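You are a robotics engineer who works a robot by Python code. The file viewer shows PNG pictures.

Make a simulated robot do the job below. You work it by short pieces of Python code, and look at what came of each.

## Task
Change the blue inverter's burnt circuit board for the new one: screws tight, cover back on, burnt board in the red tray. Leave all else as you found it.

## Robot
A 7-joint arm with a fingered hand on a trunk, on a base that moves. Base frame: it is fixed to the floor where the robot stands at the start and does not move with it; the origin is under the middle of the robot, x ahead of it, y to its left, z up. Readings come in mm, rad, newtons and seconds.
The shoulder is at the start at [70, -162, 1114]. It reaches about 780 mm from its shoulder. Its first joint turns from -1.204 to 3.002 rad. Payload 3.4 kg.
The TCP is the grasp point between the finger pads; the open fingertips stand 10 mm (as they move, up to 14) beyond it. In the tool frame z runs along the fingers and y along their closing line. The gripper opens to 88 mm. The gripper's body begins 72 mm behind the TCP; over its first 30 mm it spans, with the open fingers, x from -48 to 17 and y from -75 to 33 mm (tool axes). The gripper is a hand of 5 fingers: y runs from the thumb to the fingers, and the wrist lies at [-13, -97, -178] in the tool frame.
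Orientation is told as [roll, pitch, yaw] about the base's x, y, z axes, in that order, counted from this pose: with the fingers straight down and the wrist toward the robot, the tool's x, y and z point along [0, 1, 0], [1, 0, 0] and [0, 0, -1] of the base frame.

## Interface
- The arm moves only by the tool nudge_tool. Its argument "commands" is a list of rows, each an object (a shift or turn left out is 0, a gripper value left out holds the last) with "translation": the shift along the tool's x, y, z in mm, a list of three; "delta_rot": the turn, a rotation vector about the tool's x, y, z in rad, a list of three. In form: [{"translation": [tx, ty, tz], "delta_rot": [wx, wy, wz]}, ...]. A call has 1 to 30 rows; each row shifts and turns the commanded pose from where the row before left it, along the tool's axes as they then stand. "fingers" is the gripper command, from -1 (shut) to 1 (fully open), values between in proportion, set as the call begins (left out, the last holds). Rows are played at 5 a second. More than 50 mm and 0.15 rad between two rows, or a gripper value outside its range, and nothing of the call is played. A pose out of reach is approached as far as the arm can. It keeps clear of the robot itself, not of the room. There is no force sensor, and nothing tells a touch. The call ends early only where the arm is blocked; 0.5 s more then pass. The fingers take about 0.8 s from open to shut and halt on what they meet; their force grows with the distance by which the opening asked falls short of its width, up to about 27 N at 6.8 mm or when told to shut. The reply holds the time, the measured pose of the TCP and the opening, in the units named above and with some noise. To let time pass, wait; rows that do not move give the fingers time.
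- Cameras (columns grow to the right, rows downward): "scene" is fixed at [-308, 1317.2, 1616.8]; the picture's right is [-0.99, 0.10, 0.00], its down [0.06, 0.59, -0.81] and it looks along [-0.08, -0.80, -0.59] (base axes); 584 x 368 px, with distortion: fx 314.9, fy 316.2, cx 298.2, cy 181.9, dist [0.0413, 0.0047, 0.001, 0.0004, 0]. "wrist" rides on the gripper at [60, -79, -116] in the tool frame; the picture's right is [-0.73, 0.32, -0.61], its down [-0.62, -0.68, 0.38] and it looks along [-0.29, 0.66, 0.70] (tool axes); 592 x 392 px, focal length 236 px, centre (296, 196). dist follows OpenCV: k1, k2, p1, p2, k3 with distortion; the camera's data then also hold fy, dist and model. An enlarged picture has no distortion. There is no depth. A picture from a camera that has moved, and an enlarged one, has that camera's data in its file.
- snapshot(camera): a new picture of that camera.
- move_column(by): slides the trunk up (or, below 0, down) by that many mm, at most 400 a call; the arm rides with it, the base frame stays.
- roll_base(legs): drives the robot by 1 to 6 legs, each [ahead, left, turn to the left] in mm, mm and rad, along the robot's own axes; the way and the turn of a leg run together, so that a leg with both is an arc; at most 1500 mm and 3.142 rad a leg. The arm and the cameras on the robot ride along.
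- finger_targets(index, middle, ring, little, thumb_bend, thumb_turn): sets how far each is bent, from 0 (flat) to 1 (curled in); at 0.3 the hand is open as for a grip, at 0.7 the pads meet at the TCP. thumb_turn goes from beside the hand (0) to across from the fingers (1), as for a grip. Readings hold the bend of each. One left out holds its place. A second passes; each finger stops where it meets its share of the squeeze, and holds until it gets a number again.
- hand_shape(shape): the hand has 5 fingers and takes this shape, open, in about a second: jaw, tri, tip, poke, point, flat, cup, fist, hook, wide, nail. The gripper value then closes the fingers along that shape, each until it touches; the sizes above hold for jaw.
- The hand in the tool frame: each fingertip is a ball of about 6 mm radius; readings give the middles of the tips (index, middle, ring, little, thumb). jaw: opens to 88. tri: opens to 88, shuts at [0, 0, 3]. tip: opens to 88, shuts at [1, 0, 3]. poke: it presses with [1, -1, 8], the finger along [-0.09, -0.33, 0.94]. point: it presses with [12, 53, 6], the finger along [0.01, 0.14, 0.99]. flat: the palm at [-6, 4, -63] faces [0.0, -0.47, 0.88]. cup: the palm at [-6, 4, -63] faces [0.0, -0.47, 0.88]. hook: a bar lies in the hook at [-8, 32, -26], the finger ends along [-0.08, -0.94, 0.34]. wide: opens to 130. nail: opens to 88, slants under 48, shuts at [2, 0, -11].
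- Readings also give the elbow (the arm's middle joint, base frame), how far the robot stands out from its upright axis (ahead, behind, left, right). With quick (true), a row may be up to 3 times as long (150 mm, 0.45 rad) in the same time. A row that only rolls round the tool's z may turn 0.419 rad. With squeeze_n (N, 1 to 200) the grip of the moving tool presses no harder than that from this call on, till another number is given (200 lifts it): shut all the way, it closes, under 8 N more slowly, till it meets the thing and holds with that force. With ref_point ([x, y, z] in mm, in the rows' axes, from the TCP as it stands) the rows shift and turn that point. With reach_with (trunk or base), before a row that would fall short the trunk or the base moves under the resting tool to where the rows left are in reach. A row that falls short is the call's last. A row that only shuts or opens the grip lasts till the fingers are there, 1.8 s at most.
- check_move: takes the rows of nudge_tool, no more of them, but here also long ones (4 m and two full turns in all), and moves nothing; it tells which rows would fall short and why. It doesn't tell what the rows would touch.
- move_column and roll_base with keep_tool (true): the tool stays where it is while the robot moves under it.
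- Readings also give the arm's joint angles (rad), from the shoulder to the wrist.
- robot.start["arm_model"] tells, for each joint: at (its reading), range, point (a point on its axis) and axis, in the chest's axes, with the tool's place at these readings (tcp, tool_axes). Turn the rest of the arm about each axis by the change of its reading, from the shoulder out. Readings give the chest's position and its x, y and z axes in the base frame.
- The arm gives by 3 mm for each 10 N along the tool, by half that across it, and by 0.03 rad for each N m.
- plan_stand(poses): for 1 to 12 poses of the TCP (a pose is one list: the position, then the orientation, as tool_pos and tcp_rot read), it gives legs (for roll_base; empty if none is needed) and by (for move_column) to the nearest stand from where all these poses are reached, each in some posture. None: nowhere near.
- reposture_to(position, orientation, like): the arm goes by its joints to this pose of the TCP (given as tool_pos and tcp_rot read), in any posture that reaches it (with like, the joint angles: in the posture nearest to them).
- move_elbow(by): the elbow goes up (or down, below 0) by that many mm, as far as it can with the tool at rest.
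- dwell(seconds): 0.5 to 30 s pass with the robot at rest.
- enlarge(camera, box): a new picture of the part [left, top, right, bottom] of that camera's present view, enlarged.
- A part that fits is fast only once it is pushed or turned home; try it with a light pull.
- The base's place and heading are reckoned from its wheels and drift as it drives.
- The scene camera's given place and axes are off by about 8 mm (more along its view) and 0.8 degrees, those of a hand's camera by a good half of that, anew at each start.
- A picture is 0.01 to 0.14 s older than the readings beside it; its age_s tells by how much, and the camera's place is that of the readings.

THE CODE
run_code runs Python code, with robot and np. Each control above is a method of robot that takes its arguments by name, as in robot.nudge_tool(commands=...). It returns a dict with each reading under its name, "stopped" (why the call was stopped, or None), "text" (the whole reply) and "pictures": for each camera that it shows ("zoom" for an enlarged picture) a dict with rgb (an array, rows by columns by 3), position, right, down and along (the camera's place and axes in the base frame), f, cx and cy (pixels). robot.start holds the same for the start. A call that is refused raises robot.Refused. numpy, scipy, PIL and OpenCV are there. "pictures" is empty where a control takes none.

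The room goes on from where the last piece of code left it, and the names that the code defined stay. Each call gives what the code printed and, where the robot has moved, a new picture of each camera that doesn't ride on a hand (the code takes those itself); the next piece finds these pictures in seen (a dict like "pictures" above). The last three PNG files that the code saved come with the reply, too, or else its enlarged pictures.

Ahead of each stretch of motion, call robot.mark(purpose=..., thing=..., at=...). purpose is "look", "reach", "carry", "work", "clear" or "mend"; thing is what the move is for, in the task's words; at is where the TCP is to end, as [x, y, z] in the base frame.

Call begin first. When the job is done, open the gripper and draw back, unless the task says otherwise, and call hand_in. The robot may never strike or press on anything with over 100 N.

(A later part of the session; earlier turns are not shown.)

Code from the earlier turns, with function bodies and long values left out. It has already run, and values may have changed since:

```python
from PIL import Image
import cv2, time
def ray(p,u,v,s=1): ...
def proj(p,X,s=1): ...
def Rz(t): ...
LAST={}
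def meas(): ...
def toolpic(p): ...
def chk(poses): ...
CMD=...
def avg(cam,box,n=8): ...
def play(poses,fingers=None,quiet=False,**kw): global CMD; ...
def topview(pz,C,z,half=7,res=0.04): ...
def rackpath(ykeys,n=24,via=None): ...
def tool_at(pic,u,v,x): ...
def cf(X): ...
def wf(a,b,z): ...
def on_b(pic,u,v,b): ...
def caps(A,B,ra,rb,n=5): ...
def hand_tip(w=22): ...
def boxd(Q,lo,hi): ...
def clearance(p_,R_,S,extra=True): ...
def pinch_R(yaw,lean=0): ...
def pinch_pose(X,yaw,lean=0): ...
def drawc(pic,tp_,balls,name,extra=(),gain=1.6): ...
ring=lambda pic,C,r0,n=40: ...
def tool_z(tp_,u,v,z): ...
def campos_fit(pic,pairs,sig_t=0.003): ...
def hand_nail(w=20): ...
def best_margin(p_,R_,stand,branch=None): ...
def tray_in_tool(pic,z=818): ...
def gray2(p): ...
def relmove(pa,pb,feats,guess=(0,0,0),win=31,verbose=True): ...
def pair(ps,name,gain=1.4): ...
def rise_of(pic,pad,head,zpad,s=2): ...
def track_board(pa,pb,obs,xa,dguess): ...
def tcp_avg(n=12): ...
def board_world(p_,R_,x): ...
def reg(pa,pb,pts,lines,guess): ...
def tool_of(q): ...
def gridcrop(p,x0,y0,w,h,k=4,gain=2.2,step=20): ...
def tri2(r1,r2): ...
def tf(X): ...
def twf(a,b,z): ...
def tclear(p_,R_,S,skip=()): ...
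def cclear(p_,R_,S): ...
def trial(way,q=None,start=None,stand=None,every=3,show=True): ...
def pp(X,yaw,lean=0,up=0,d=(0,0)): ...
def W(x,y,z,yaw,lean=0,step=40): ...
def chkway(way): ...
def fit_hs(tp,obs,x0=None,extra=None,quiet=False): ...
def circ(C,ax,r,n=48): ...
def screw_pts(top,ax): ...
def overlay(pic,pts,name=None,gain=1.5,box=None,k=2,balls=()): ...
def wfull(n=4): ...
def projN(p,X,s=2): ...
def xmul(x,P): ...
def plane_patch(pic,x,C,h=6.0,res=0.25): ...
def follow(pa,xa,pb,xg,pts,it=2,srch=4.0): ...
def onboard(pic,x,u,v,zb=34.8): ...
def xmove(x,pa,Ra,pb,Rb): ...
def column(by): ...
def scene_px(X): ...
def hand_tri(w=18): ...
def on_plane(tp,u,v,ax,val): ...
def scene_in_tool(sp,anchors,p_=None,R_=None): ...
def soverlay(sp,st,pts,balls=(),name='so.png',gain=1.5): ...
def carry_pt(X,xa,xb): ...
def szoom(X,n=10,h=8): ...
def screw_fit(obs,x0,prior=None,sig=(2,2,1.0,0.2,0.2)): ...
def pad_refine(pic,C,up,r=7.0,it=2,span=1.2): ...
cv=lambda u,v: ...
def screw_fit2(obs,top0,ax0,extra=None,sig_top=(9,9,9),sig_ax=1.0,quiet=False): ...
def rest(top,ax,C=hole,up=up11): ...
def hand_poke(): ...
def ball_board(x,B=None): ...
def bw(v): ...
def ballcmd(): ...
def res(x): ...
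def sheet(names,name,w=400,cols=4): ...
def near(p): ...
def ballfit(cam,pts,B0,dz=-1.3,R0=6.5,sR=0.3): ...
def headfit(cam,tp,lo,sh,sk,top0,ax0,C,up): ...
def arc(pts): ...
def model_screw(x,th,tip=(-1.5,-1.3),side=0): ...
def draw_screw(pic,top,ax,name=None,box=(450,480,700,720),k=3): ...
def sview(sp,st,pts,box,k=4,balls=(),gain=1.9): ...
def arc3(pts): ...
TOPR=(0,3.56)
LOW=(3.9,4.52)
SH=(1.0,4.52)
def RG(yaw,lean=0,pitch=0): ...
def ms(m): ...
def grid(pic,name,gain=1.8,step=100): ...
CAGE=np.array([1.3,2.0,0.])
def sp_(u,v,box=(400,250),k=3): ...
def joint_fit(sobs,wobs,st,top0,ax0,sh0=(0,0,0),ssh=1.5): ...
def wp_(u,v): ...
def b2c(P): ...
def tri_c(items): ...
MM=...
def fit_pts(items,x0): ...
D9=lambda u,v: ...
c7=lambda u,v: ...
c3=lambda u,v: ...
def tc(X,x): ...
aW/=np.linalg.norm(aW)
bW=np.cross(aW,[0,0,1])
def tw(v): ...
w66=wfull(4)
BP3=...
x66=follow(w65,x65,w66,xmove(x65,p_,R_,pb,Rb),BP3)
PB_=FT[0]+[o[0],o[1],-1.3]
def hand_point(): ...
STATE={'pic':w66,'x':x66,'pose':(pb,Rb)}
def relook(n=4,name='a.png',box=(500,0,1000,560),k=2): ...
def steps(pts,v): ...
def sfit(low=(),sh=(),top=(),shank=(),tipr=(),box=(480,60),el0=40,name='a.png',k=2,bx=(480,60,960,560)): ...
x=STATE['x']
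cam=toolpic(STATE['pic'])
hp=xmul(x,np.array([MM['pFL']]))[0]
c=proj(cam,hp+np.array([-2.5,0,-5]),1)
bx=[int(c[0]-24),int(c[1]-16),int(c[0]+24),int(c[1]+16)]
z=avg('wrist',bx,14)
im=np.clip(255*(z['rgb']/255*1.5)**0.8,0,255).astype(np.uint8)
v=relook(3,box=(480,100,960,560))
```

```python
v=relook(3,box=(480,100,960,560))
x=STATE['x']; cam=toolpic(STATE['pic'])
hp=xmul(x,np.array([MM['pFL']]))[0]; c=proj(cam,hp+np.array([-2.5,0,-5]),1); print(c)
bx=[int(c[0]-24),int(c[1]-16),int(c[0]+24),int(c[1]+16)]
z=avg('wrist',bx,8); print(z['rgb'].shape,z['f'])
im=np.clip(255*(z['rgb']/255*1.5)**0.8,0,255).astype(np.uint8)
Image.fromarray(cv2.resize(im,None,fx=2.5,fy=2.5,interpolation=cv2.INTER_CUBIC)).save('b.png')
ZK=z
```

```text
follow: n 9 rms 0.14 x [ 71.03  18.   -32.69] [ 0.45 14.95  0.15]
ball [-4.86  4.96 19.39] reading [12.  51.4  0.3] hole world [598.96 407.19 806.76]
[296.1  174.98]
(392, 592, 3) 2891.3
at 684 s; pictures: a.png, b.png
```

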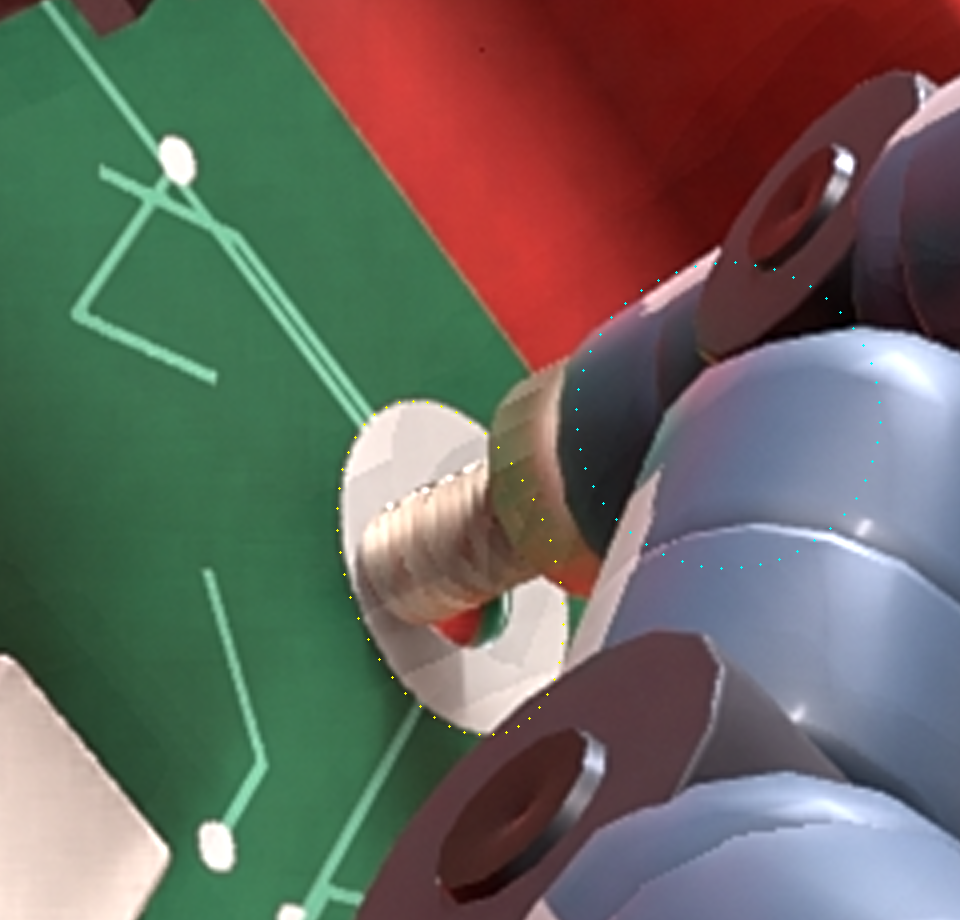

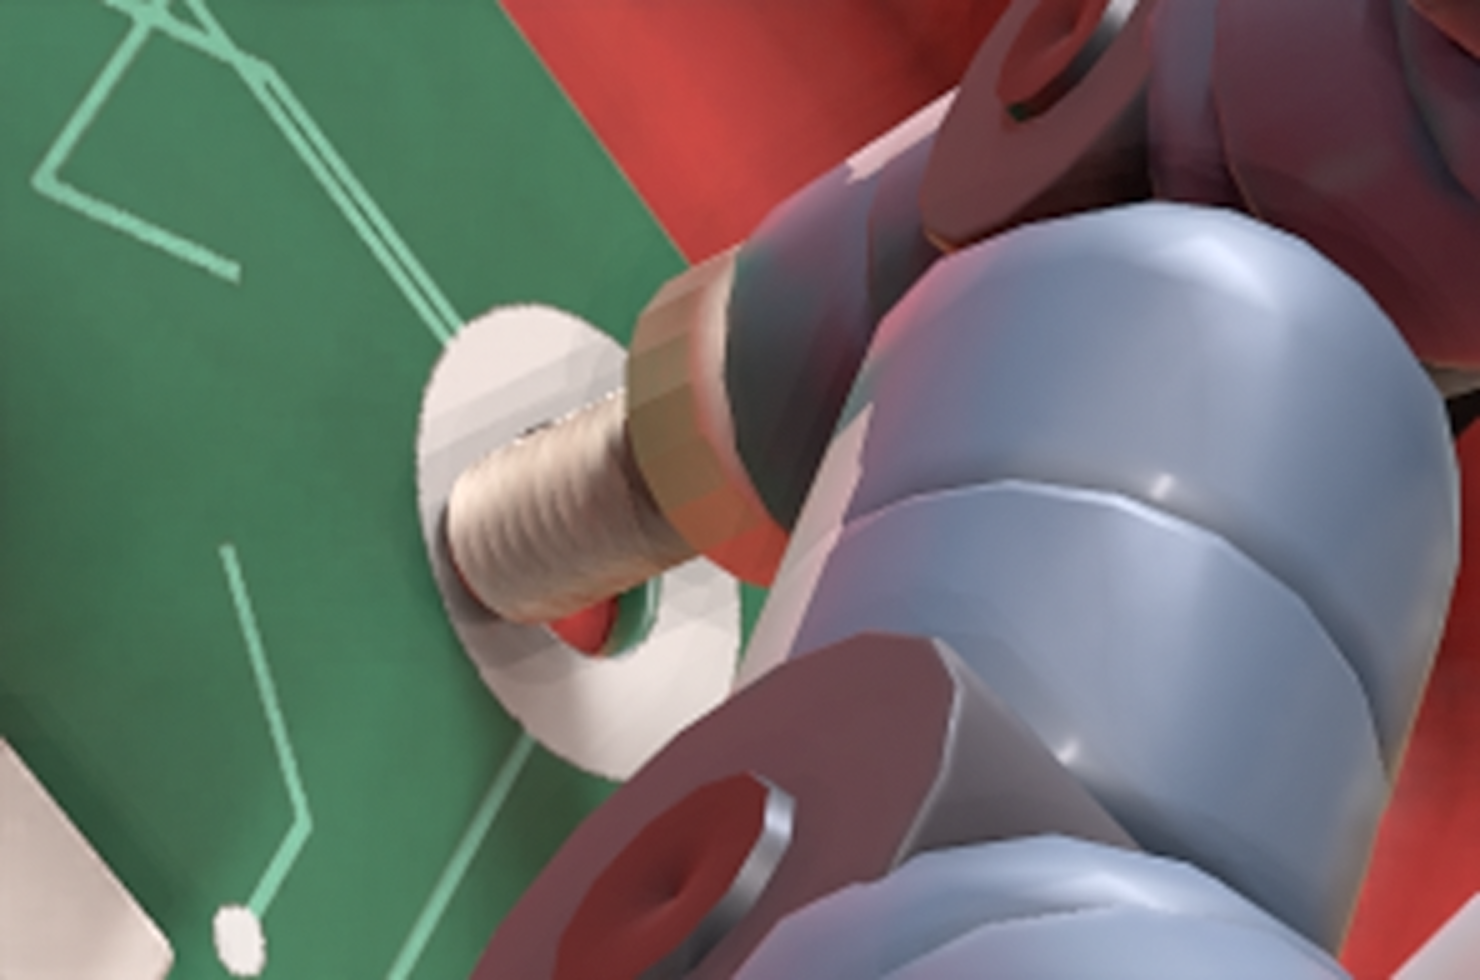

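```python
def zfit(z,low=(),sh=(),top=(),shank=(),tipr=(),end=(),sc=2.5,tiph=0.2,sig_h=0.2,tip0=(-2,2,0),lean0=(0,0),name='b.png'):
    x=STATE['x']; cam=toolpic(z); P=lambda q:((q[0]+0.5)/sc*2-0.5,(q[1]+0.5)/sc*2-0.5)
    obs=[(cam,LOW,P(q),4) for q in low]+[(cam,SH,P(q),5) for q in sh]+[(cam,TOPR,P(q),4) for q in top]+[(cam,'shank',P(q),5) for q in shank]+[(cam,(15.1,2.45),P(q),5) for q in tipr]+[(cam,(15.78,1.85),P(q),5) for q in end]
    def bt(a,b,h): return xmul(x,np.array([[-a-68.5,40.75-b,34.8-h]]))[0]
    t0=bt(*tip0); top0=bt(tip0[0]+lean0[0],tip0[1]+lean0[1],15.8)
    t,a=screw_fit2(obs,top0,top0-t0,extra=lambda t,a:[(tc(t-a*15.78,x)[2]-tiph)/sig_h])
    T=tc(t,x); Tp=tc(t-a*15.78,x); d=(T-Tp)/15.78
    print('top',T,'tip',Tp,'radial %.2f'%np.hypot(*Tp[:2]),'lean a %.1f b %.1f'%(np.degrees(np.arcsin(d[0])),np.degrees(np.arcsin(d[1]))))
    B=tc(PB_,x); r=B-T; print('ball above face %.2f'%(r@d),'offset on face',r-(r@d)*d)
    pts=np.vstack([circ(t,a,3.56),circ(t-a,a,4.52),circ(t-a*3.9,a,4.52),circ(t-a*15.1,a,2.5,24),circ(t-a*15.78,a,1.85,24),circ(bt(0,0,0),bt(0,0,1)-bt(0,0,0),3.45)])
    im=np.ascontiguousarray(cv2.resize(np.clip(255*(z['rgb']/255*1.5)**0.8,0,255).astype(np.uint8),None,fx=sc,fy=sc,interpolation=cv2.INTER_CUBIC))
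    for X in pts:
        u,w=(proj(cam,X,1)+0.5)*sc-0.5; cv2.circle(im,(int(round(u)),int(round(w))),2,(255,255,0),-1)
    Image.fromarray(im).save(name); return T,Tp,d
T_,Tp_,d_=zfit(ZK,low=[(668,284),(638,320),(626,370),(632,440),(660,505),(705,555),(755,584)],sh=[(700,300),(690,370),(705,440),(745,505)],shank=[(500,452),(560,421),(610,394),(570,614),(630,586),(680,563)],tipr=[(447,510),(455,482),(460,560),(490,602),(525,622)])
```

```text
top [14.27 52.96  2.71] axis [-0.09 -0.17 -0.98] tip [15.68 55.63 18.2 ] res [-0.1 -0.3  0.1  0.2  0.2  0.2 -0.2  0.1  0.1 -0.2 -0.3 -0.6 -0.3  0.   0.  -0.1 -0.2 -0.5 -0.5  0.4  0.4 -0.1  0.3 -0.4 -0.   0.2  0.1 -0. ]
top [-4.65  5.42 15.5 ] tip [-2.02  2.62  0.19] radial 3.31 lean a -9.6 b 10.2
ball above face 3.73 offset on face [ 0.41 -1.11  0.27]
at 684 s; pictures: b.png
```

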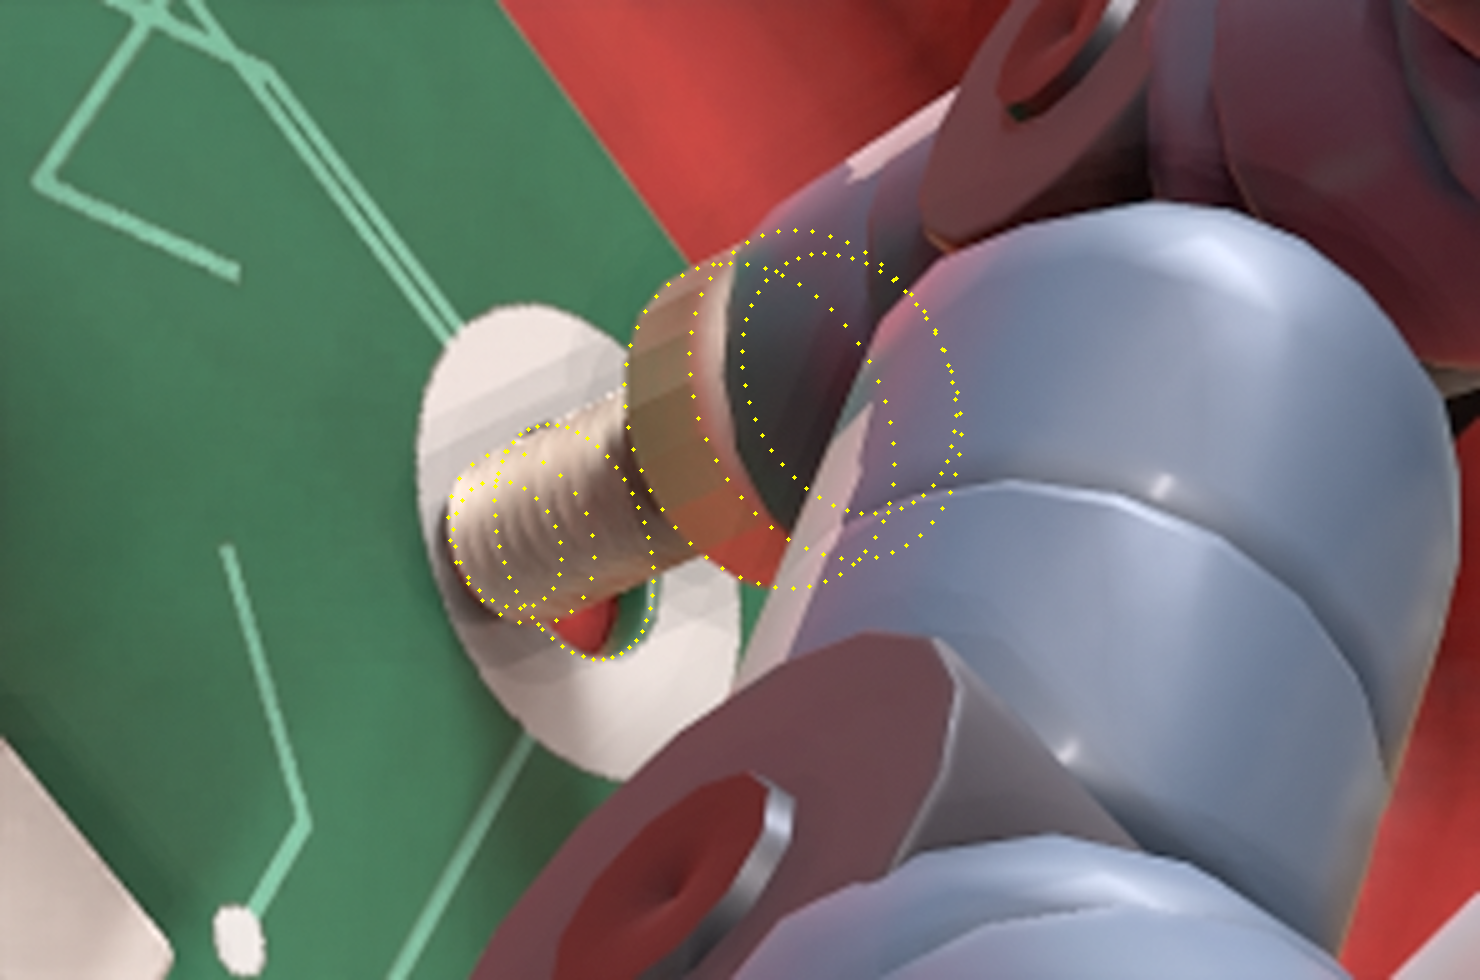

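```python
print(MM.keys()); print(aW,bW,CAGE)
print({k:np.round(b2c(np.array(v_)),1) for k,v_ in MM.items()})
```

```text
dict_keys(['1NL', '1NR', '1FL', '1FR', '2NL', '2NR', '2FL', '2FR', 'pNL', 'pFL', 'pFR', 'cNL', 'cNR'])
[0.99 0.13 0.  ] [ 0.13 -0.99  0.  ] [1.3 2.  0. ]
{'1NL': array([-102.7,    6.6,   34.8]), '1NR': array([-102.7,   22.8,   34.8]), '1FL': array([-34.3,   6.6,  34.8]), '1FR': array([-34.3,  22.8,  34.8]), '2NL': array([-102.7,   58.8,   34.8]), '2NR': array([-102.7,   74.8,   34.8]), '2FL': array([-34.3,  58.8,  34.8]), '2FR': array([-34.3,  74.8,  34.8]), 'pNL': array([-137.,    0.,    0.]), 'pFL': array([-0.,  0.,  0.]), 'pFR': array([-0. , 81.5,  0. ]), 'cNL': array([-149.,  -12.,    0.]), 'cNR': array([-149. ,   93.4,    0. ])}
at 684 s; pictures: none, as the robot has not moved
```

```python
def ztip(n=8,name='b.png'):
    global ZK
    x=STATE['x']; cam=toolpic(STATE['pic']); c=proj(cam,PB_+np.array([1,2,11]),1)
    ZK=avg('wrist',[int(c[0]-24),int(c[1]-16),int(c[0]+24),int(c[1]+16)],n)
    im=np.clip(255*(ZK['rgb']/255*1.5)**0.8,0,255).astype(np.uint8)
    Image.fromarray(cv2.resize(im,None,fx=2.5,fy=2.5,interpolation=cv2.INTER_CUBIC)).save(name)
robot.mark(purpose='mend',thing='screw',at=[618,349,828])
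steps([(-4.0,5.7,19.45),(-3.2,6.5,19.5),(-2.4,7.3,19.5),(-1.6,8.0,19.5)],v)
v=relook(3,name=None,box=(480,100,960,560)); ztip()
```

```text
t 684.9 pos [620.6, 348.2, 826.5] err [-3.   -2.19 -1.1 ] [ 0.31 -0.58  0.75] w 80.5 q [0.494, 0.48, -0.44, 1.122, -2.166, 0.853, 2.136] h 1288.8
follow: n 10 rms 0.18 x [ 74.27  20.98 -33.72] [ 0.32 14.95  0.15]
ball [-1.45  7.98 19.14] reading [12.2 53.4  0. ] hole world [600.49 407.43 805.23]
at 686 s; pictures: scene, b.png
```

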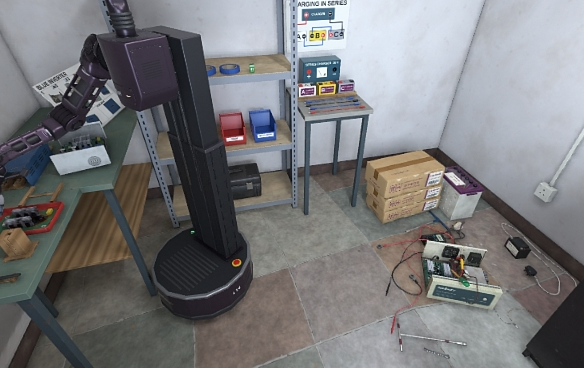

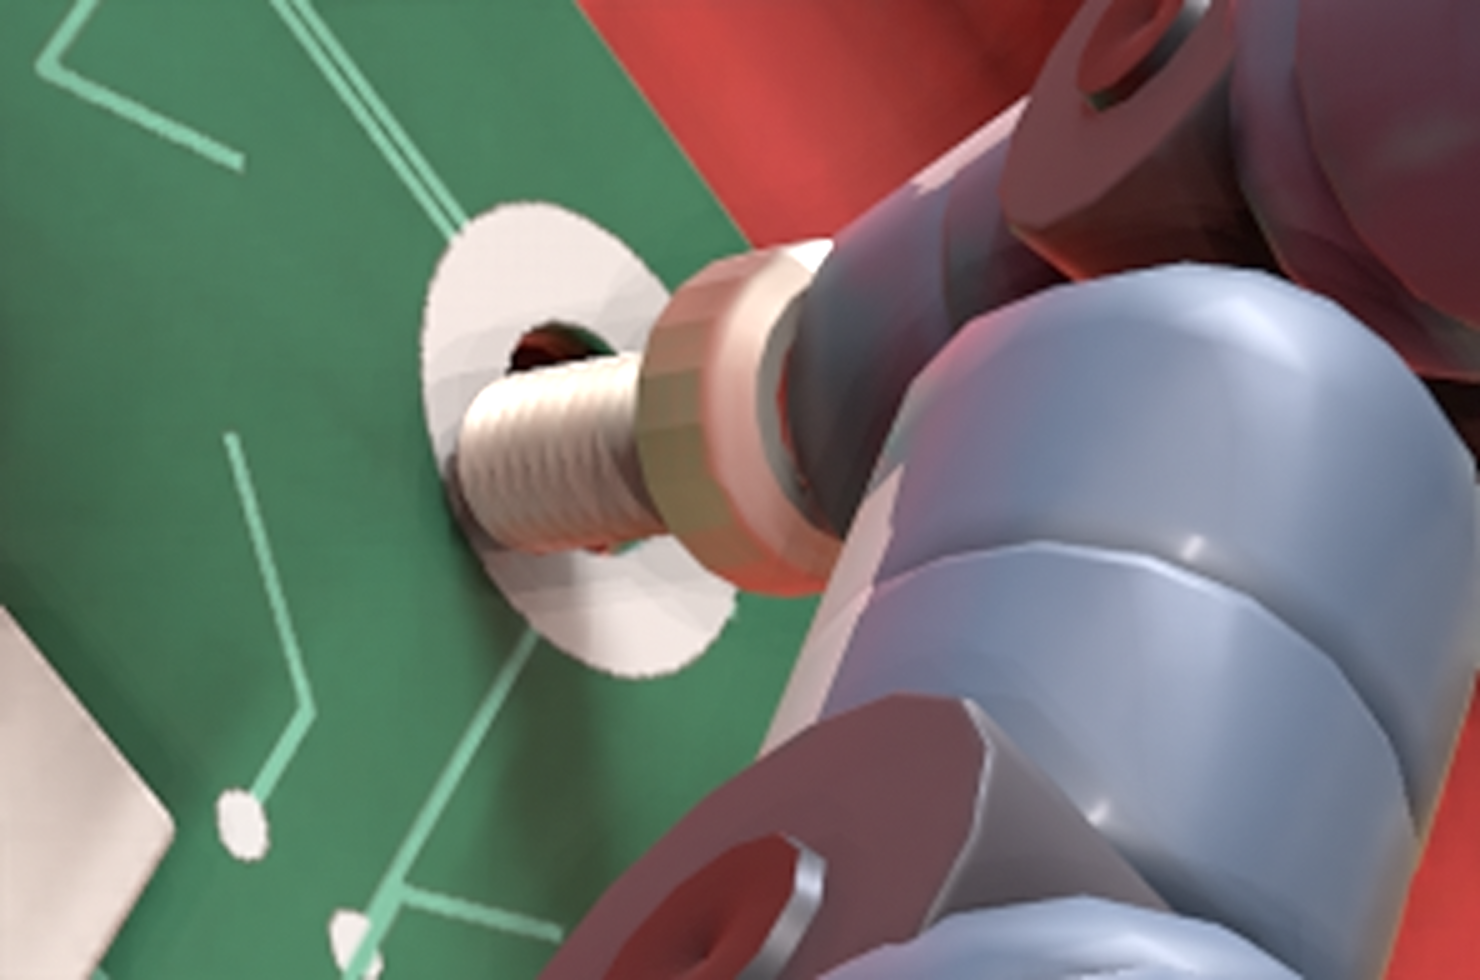

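```python
T_,Tp_,d_=zfit(ZK,low=[(710,268),(668,305),(640,375),(640,450),(665,520),(712,570),(760,593)],sh=[(740,298),(710,360),(706,430),(728,505),(775,562)],top=[(785,305),(757,365),(758,430),(785,490)],shank=[(520,372),(570,361),(620,351),(550,553),(620,540),(660,532)],tipr=[(458,455),(468,412),(490,385),(468,510),(495,545)],tiph=0.4)
```

```text
top [15.29 53.02  2.28] axis [-0.22 -0.3  -0.93] tip [18.72 57.83 16.91] res [ 0.  -0.1  0.  -0.  -0.2  0.1 -0.3  1.1  0.4  0.1 -0.3 -0.4 -0.6 -0.5 -0.1  0.6  0.1  0.5  0.7  0.4 -0.1 -0.5  0.5  0.4  0.1 -0.1 -0.8  0.  -0.7  0.   0.1
  0.3  0. ]
top [-2.34  8.38 15.4 ] tip [-1.9  3.5  0.4] radial 3.98 lean a -1.6 b 18.0
ball above face 3.40 offset on face [ 0.98 -1.46  0.5 ]
at 686 s; pictures: b.png
```

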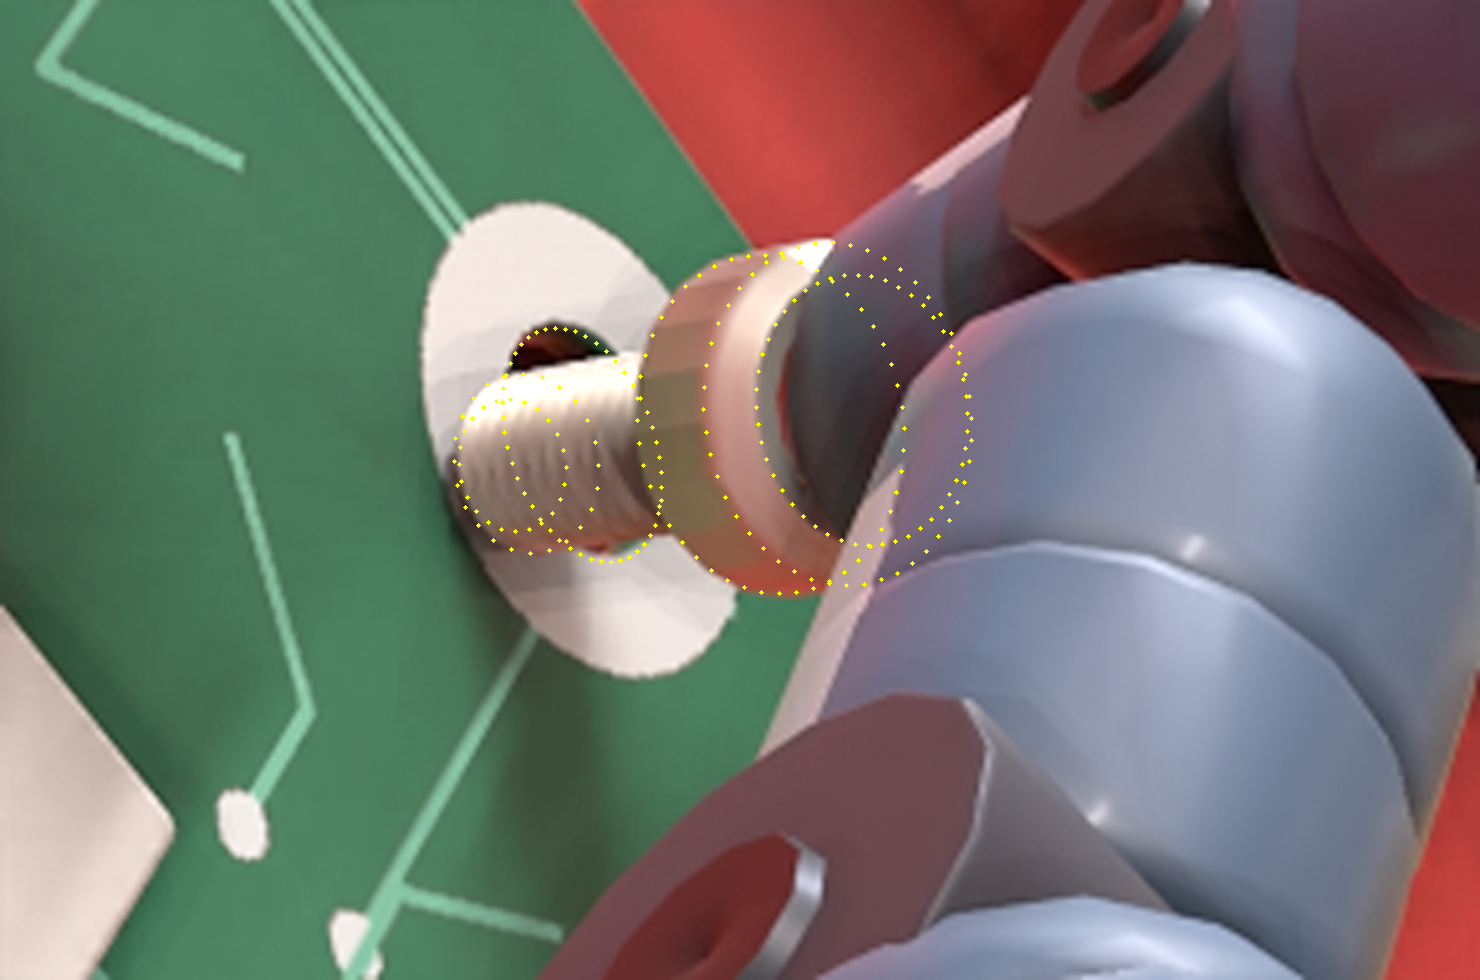

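```python
def zfit2(z,low=(),sh=(),top=(),shank=(),base=(),sc=2.5,tiph=-1.0,sig_h=3,tip0=(-1,1,-1),lean0=(0,2),name='b.png'):
    x=STATE['x']; cam=toolpic(z); P=lambda q:((q[0]+0.5)/sc*2-0.5,(q[1]+0.5)/sc*2-0.5)
    obs=[(cam,LOW,P(q),4) for q in low]+[(cam,SH,P(q),5) for q in sh]+[(cam,TOPR,P(q),4) for q in top]+[(cam,'shank',P(q),5) for q in shank]
    def bt(a,b,h): return xmul(x,np.array([[-a-68.5,40.75-b,34.8-h]]))[0]
    n=bt(0,0,1)-bt(0,0,0); BP=[]
    for q in base:
        o,d=ray(cam,*P(q),2); BP.append(o+d*((bt(0,0,0)-o)@n)/(d@n))
    print('base pts',[tc(X,x)[:2].round(2) for X in BP])
    def extra(t,a): return [(tc(t-a*15.78,x)[2]-tiph)/sig_h]+[(np.linalg.norm(np.cross(X-t,a))-2.4)/0.15 for X in BP]
    t0=bt(*tip0); top0=bt(tip0[0]+lean0[0],tip0[1]+lean0[1],14.3)
    t,a=screw_fit2(obs,top0,top0-t0,extra=extra)
    T=tc(t,x); Tp=tc(t-a*15.78,x); d=(T-Tp)/15.78
    print('top',T,'tip',Tp,'radial %.2f'%np.hypot(*Tp[:2]),'lean a %.1f b %.1f'%(np.degrees(np.arcsin(d[0])),np.degrees(np.arcsin(d[1]))))
    B=tc(PB_,x); r=B-T; print('ball above face %.2f'%(r@d),'offset on face',r-(r@d)*d)
    s=(t-bt(0,0,0))@n/(a@n)
    pts=np.vstack([circ(t,a,3.56),circ(t-a,a,4.52),circ(t-a*3.9,a,4.52),circ(t-a*s,n,2.5,24),circ(bt(0,0,0),n,3.45)])
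    im=np.ascontiguousarray(cv2.resize(np.clip(255*(z['rgb']/255*1.5)**0.8,0,255).astype(np.uint8),None,fx=sc,fy=sc,interpolation=cv2.INTER_CUBIC))
    for X in pts:
        u,w=(proj(cam,X,1)+0.5)*sc-0.5; cv2.circle(im,(int(round(u)),int(round(w))),2,(255,255,0),-1)
    if name: Image.fromarray(im).save(name)
    return T,Tp,d
OB=dict(low=[(710,268),(668,305),(640,375),(640,450),(665,520),(712,570),(760,593)],sh=[(740,298),(710,360),(706,430),(728,505),(775,562),(800,243),(820,592)],top=[(785,305),(757,365),(758,430),(785,490)],shank=[(520,372),(570,361),(620,351),(550,553),(620,540),(660,532)],base=[(458,455),(468,412),(490,385),(468,510),(495,545)])
T_,Tp_,d_=zfit2(ZK,**OB,name=None)
T_,Tp_,d_=zfit2(ZK,**OB,tiph=-1.0,sig_h=0.1)
z=avg('wrist',[int(proj(toolpic(STATE['pic']),np.array([18,57,15.]),1)[0])-10,int(proj(toolpic(STATE['pic']),np.array([18,57,15.]),1)[1])-7,int(proj(toolpic(STATE['pic']),np.array([18,57,15.]),1)[0])+11,int(proj(toolpic(STATE['pic']),np.array([18,57,15.]),1)[1])+7],16)
Image.fromarray(cv2.resize(np.clip(255*(z['rgb']/255*1.3)**0.9,0,255).astype(np.uint8),None,fx=2,fy=2,interpolation=cv2.INTER_CUBIC)).save('a.png')
```

```text
base pts [array([-3.35,  4.63]), array([-3.77,  3.18]), array([-3.61,  1.71]), array([-2.17,  5.7 ]), array([-0.85,  5.68])]
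top [15.14 53.54  2.78] axis [-0.22 -0.3  -0.93] tip [18.55 58.25 17.45] res [-0.2 -0.2  0.1  0.1 -0.1  0.2 -0.2  1.1  0.5  0.2 -0.2 -0.4 -0.6 -1.7 -0.5 -0.4 -0.   0.7  0.7  1.   1.1 -0.  -0.4 -0.8  0.1 -0.5 -0.1  0.1  0.2  0.3 -0.9
 -1.5  0.1  1.   1.2]
top [-2.07  7.86 14.95] tip [-1.6   3.07 -0.07] radial 3.46 lean a -1.7 b 17.7
ball above face 4.00 offset on face [ 0.73 -1.09  0.37]
base pts [array([-3.35,  4.63]), array([-3.77,  3.18]), array([-3.61,  1.71]), array([-2.17,  5.7 ]), array([-0.85,  5.68])]
top [14.93 54.37  3.59] axis [-0.24 -0.26 -0.93] tip [18.78 58.48 18.33] res [ 0.   0.3  0.5  0.4  0.3  0.7  0.   1.1  0.3 -0.1 -0.5 -0.5 -0.7 -1.7 -0.6 -0.7 -0.4  0.4  0.7  1.   1.1 -0.1 -0.4 -0.7  0.1 -0.4 -0.   0.   0.1  0.2 -0.8
 -1.5  0.1  1.1  1.3]
top [-1.66  7.03 14.23] tip [-1.6   2.83 -0.98] radial 3.25 lean a -0.2 b 15.4
ball above face 4.98 offset on face [ 0.23 -0.37  0.1 ]
at 690 s; pictures: b.png, a.png
```

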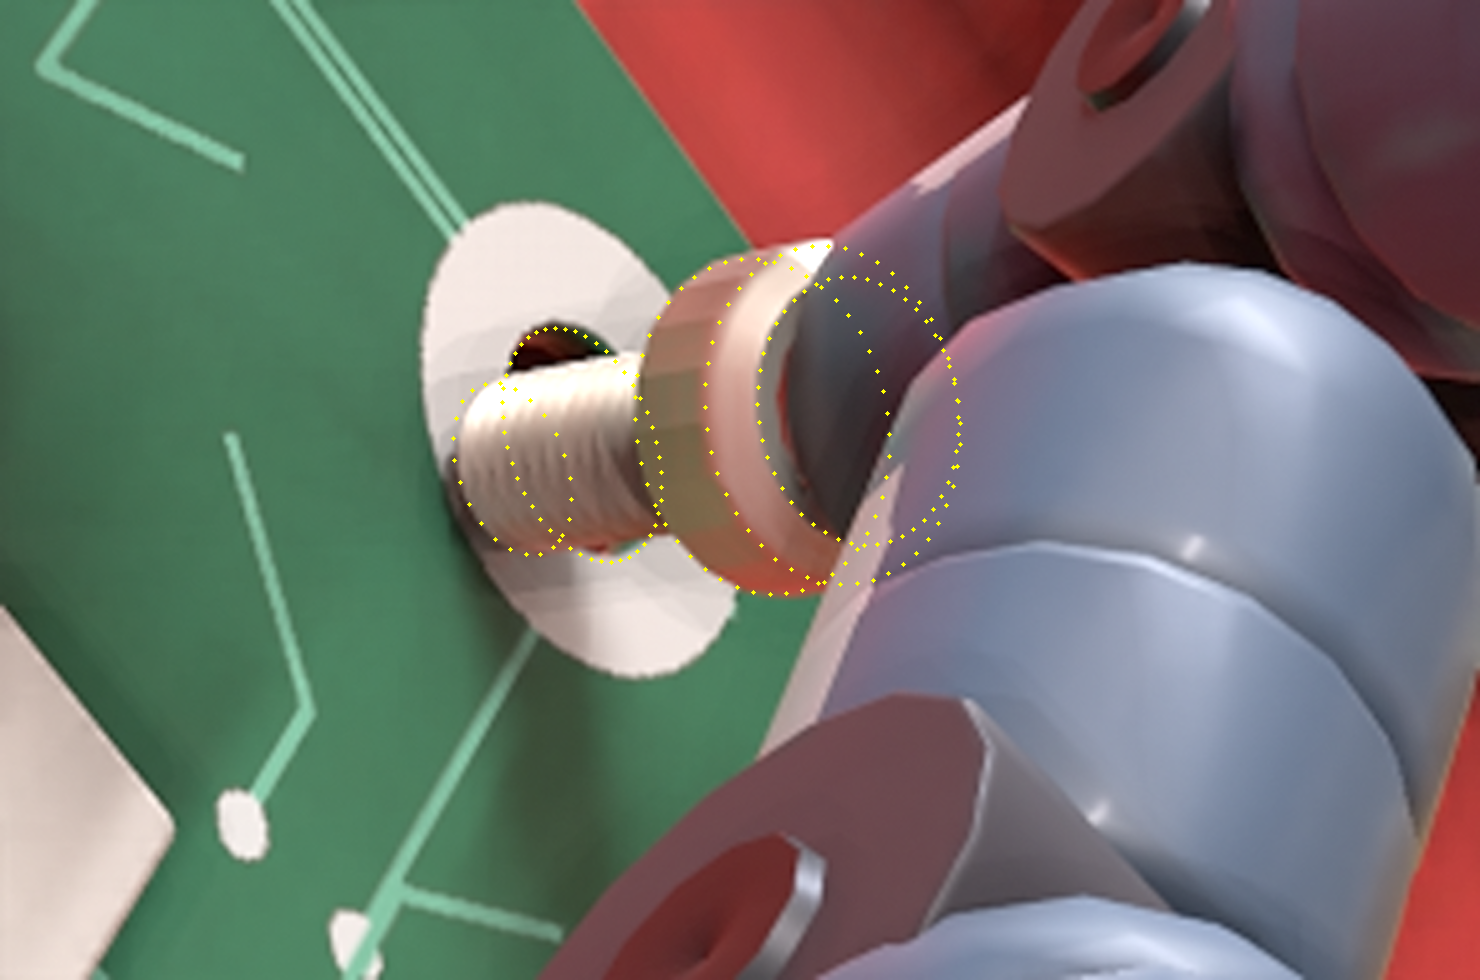

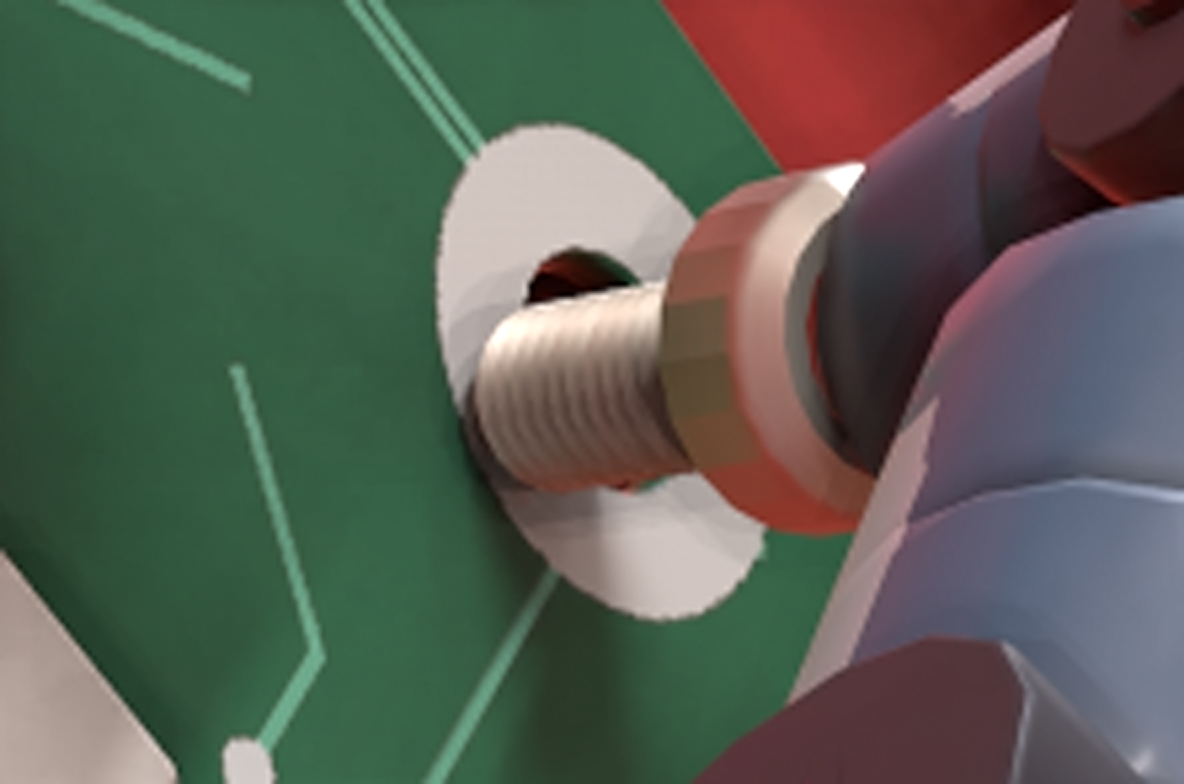

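```python
rs=[robot.snapshot(camera='wrist') for _ in range(12)]
print(rs[0].keys())
print(np.mean([r['fingertips'][0] for r in rs],0),np.std([r['fingertips'][0] for r in rs],0))
print([ (k,rs[0][k]) for k in rs[0] if 'bend' in k or 'finger' in k])
print(np.mean([r['tool_pos'] for r in rs],0)-CMD[0])
overlay(STATE['k'],[], 'a.png',1.8,(480,100,960,560),2,[(PB_,5.65)]);
```

```text
dict_keys(['stopped', 'text', 'taken', 'pictures'])
Traceback (most recent call last):
  File "code404", line 3, in <module>
    print(np.mean([r['fingertips'][0] for r in rs],0),np.std([r['fingertips'][0] for r in rs],0))
                   ~^^^^^^^^^^^^^^
KeyError: 'fingertips'
at 693 s; pictures: none, as the robot has not moved
```

```python
print({k:LAST[k] for k in LAST if k not in('pictures','text')})
overlay(STATE['k'],[], 'a.png',1.8,(480,100,960,560),2,[(PB_,5.65)]);
```

```text
{'stopped': None, 'time_s': 684.9, 'tool_pos': [620.6, 348.2, 826.5], 'tcp_rot': [-0.255, -0.004, 1.706], 'width': 80.5, 'shape': 'point', 'bend': [0.29, 1.0, 1.0, 1.0, 0.98, 0.87], 'fingertips': [[12.2, 53.4, 0.0], [-8.3, -6.0, -47.6], [-21.1, -8.3, -52.8], [-31.1, -8.5, -56.0], [15.2, 25.6, -23.2]], 'joint angles': [0.494, 0.48, -0.44, 1.122, -2.166, 0.853, 2.136], 'elbow': [436.7, 48.9, 1054.8], "joints allow a turn about the tool's z of": [0.524, -0.873], 'trunk travel left (down, up)': [-772.0, 168.0], 'robot x, y, heading': [64.1, 90.1, 0.804], 'stands out': [606.0, 261.0, 261.0, 366.0], 'chest position': [69.7, 91.7, 1288.8], 'chest axes': [[0.6954, 0.7186, -0.0007], [-0.7186, 0.6954, 0.0017], [0.0017, -0.0007, 1.0]]}
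at 693 s; pictures: a.png
```

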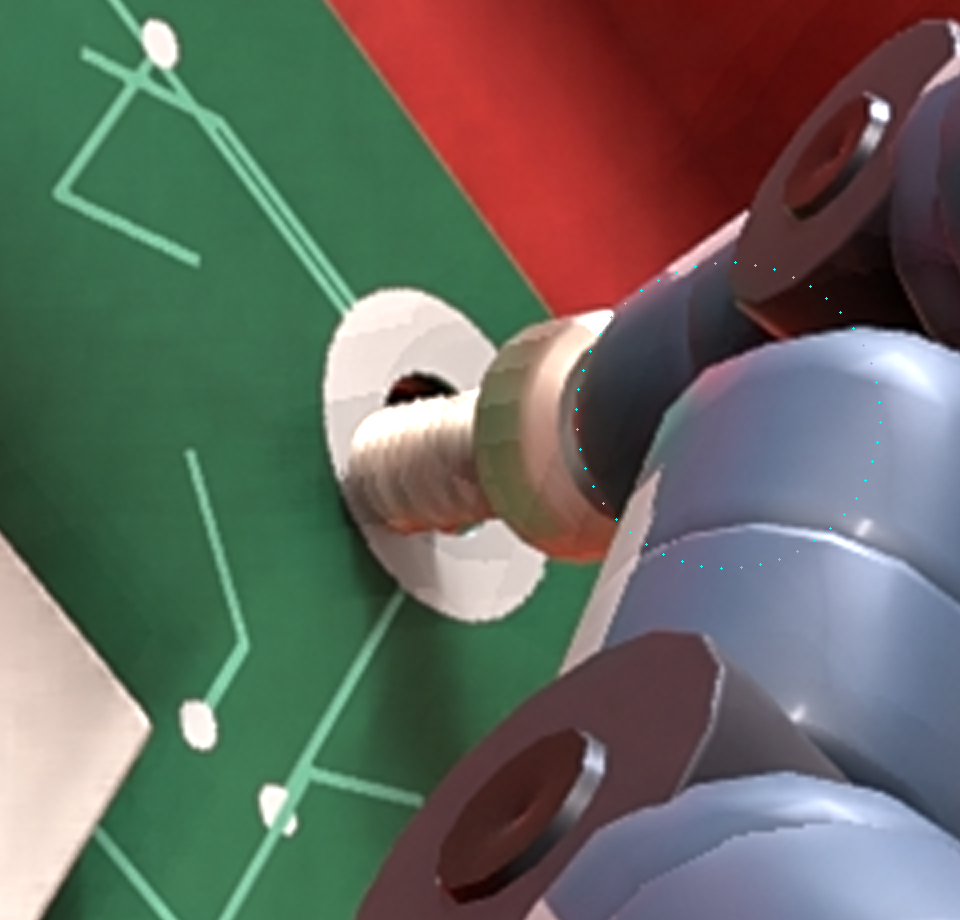

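```python
def twist(deg,dv=(0,0,0),n=3):
    p0,R0=CMD[0].copy(),CMD[1].copy(); B=p0+R0@PB_; ps=[]
    for i in range(1,n+1):
        R_=Rz(np.radians(deg*i/n))@R0; ps.append((B+tw(np.array(dv,float))*i/n-R_@PB_,R_))
    return ps
ps=twist(36,n=6)
S_=hand_point() if callable(hand_point) else hand_point
for p_,R_ in ps[1::2]:
    W=p_+S_[:,:3]@R_.T
    dg=(np.linalg.norm(W[:,:2]-[734.7,340.6],axis=1)-S_[:,3]-20)[W[:,2]-S_[:,3]<1000].min(); do=(np.linalg.norm(W[:,:2]-[708,421],axis=1)-S_[:,3]-25).min()
    print(p_,tclear(p_+[-3,-2,-1],R_,S_,skip='ABC')[:3],'green %.0f orange %.0f'%(dg,do))
chk(ps)
```

```text
[633.86 355.62 827.6 ] [(-2.6, 'sFL'), (16.4, 'conn'), (23.8, 'sFR')] green 46 orange 36
[642.8  362.86 827.6 ] [(-2.8, 'sFL'), (16.9, 'conn'), (22.7, 'org')] green 28 orange 28
[650.05 371.81 827.6 ] [(-2.9, 'sFL'), (10.1, 'grn'), (13.2, 'org')] green 8 orange 21
would fall short: row 6 (row 6: the arm is stretched; short by 6.0 mm and 0.105 rad; the last pose is in reach with the trunk moved by -50.0 mm; with reach_with the robot looks for a place from which the rows are in reach)
at 697 s; pictures: scene
```

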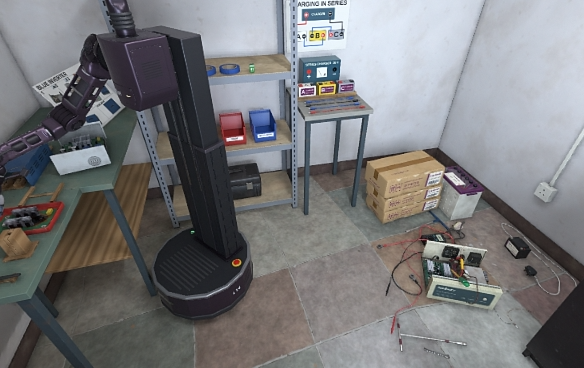

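```python
def reblook(n=3):
    pb,Rb=meas(); w_=wfull(n)
    x=follow(w66,x66,w_,xmove(STATE['x'],*STATE['pose'],pb,Rb),BP3); STATE.update(pic=w_,x=x,pose=(pb,Rb))
    print('ball',tc(PB_,x),'reading',LAST['fingertips'][0],'hole world',pb+Rb@xmul(x,np.array([MM['pFL']]))[0]); return tc(PB_,x)
robot.mark(purpose='mend',thing='screw',at=[633,354,827])
play(twist(14,dv=(-0.5,-0.6,0.1),n=4))
v=reblook(); ztip()
```

```text
t 697.9 pos [631.1, 357.5, 826.4] err [-3.78  0.28 -1.3 ] [ 0.45 -0.66  1.07] w 80.5 q [0.637, 0.445, -0.457, 0.855, -1.918, 0.953, 1.672] h 1288.8
follow: n 11 rms 0.23 x [ 80.69  36.24 -35.41] [ 2.07 15.02 14.39]
ball [-1.32  5.57 19.27] reading [12.5, 52.2, 0.0] hole world [599.15 407.69 804.91]
at 698 s; pictures: scene, b.png
```

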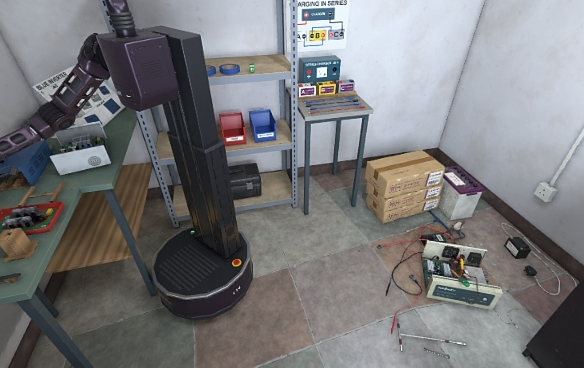

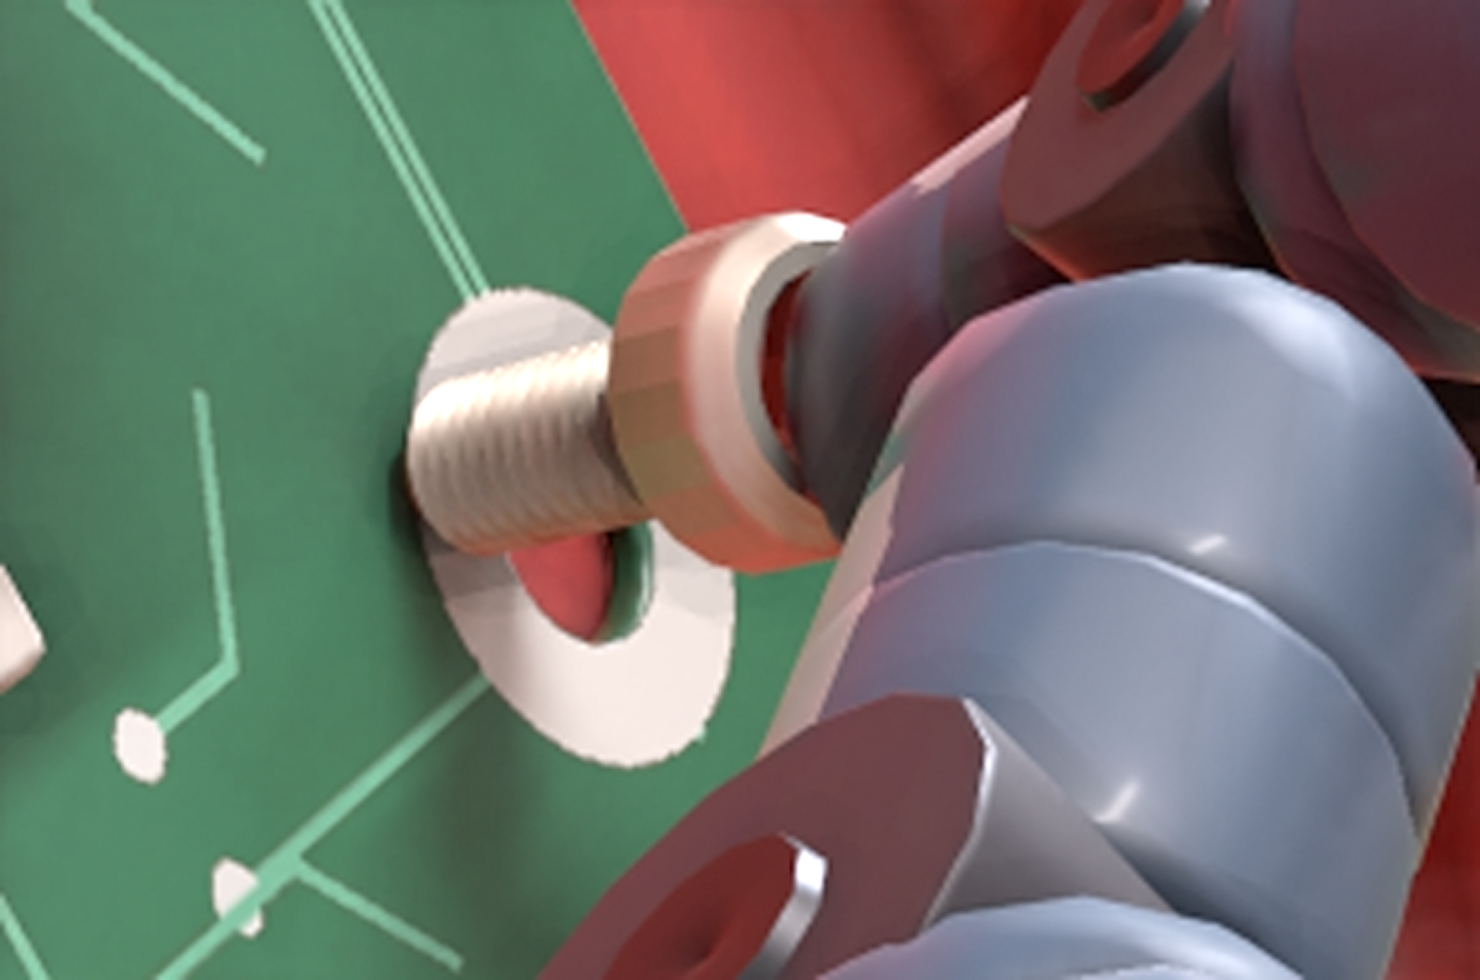

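```python
OB=dict(low=[(690,235),(650,262),(622,305),(608,370),(615,450),(650,520),(700,560),(745,574)],sh=[(735,235),(700,285),(688,360),(700,440),(735,505),(790,543),(790,212)],top=[(790,248),(755,285),(738,350),(748,420),(780,475)],shank=[(470,376),(530,360),(590,346),(510,550),(570,537),(630,523)])
T_,Tp_,d_=zfit(ZK,**OB,tipr=[(408,460),(415,415),(440,385),(420,510),(450,545),(478,556)],tiph=0.2,tip0=(-3,3,0),lean0=(1,2))
T2_,Tp2_,d2_=zfit2(ZK,**OB,base=[(408,460),(415,415),(440,385),(420,510),(450,545)],tiph=-0.7,sig_h=0.1,name=None)
```

```text
top [16.46 52.79  1.86] axis [-0.22 -0.21 -0.95] tip [20.   56.15 16.87] res [-0.7 -0.3 -0.3 -0.4 -1.2 -1.5 -0.8 -0.7  0.2  0.5  0.9  0.5  0.2  0.7 -0.3 -0.5  0.2  0.5  0.4  0.4 -0.2 -0.1 -0.4 -0.3 -0.2 -0.2  0.6  0.3 -0.1  0.3  0.1
 -0.1  0.2 -0.2 -0.   0.1  0.1  0.1]
top [-3.21  6.72 15.63] tip [-3.58  3.31  0.22] radial 4.87 lean a 1.4 b 12.5
ball above face 3.35 offset on face [ 1.81 -1.87  0.37]
base pts [array([-4.68,  4.76]), array([-5.54,  3.56]), array([-5.76,  1.94]), array([-3.36,  5.31]), array([-2.04,  4.85])]
top [16.21 53.8   2.82] axis [-0.24 -0.19 -0.95] tip [19.96 56.75 17.86] res [-0.9 -0.1 -0.1 -0.2 -1.1 -1.3 -0.7 -0.6  0.2  0.5  0.8  0.4  0.   0.6 -0.6 -0.5  0.2  0.4  0.2  0.3  0.   0.  -0.2 -0.4 -0.2 -0.2  0.3 -0.2 -0.1  0.   0.1
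 -0.2 -0.6 -0.9  0.5  0.6  0.3]
top [-2.98  5.62 14.77] tip [-3.44  2.65 -0.72] radial 4.34 lean a 1.7 b 10.9
ball above face 4.45 offset on face [ 1.53 -0.89  0.13]
at 698 s; pictures: b.png
```

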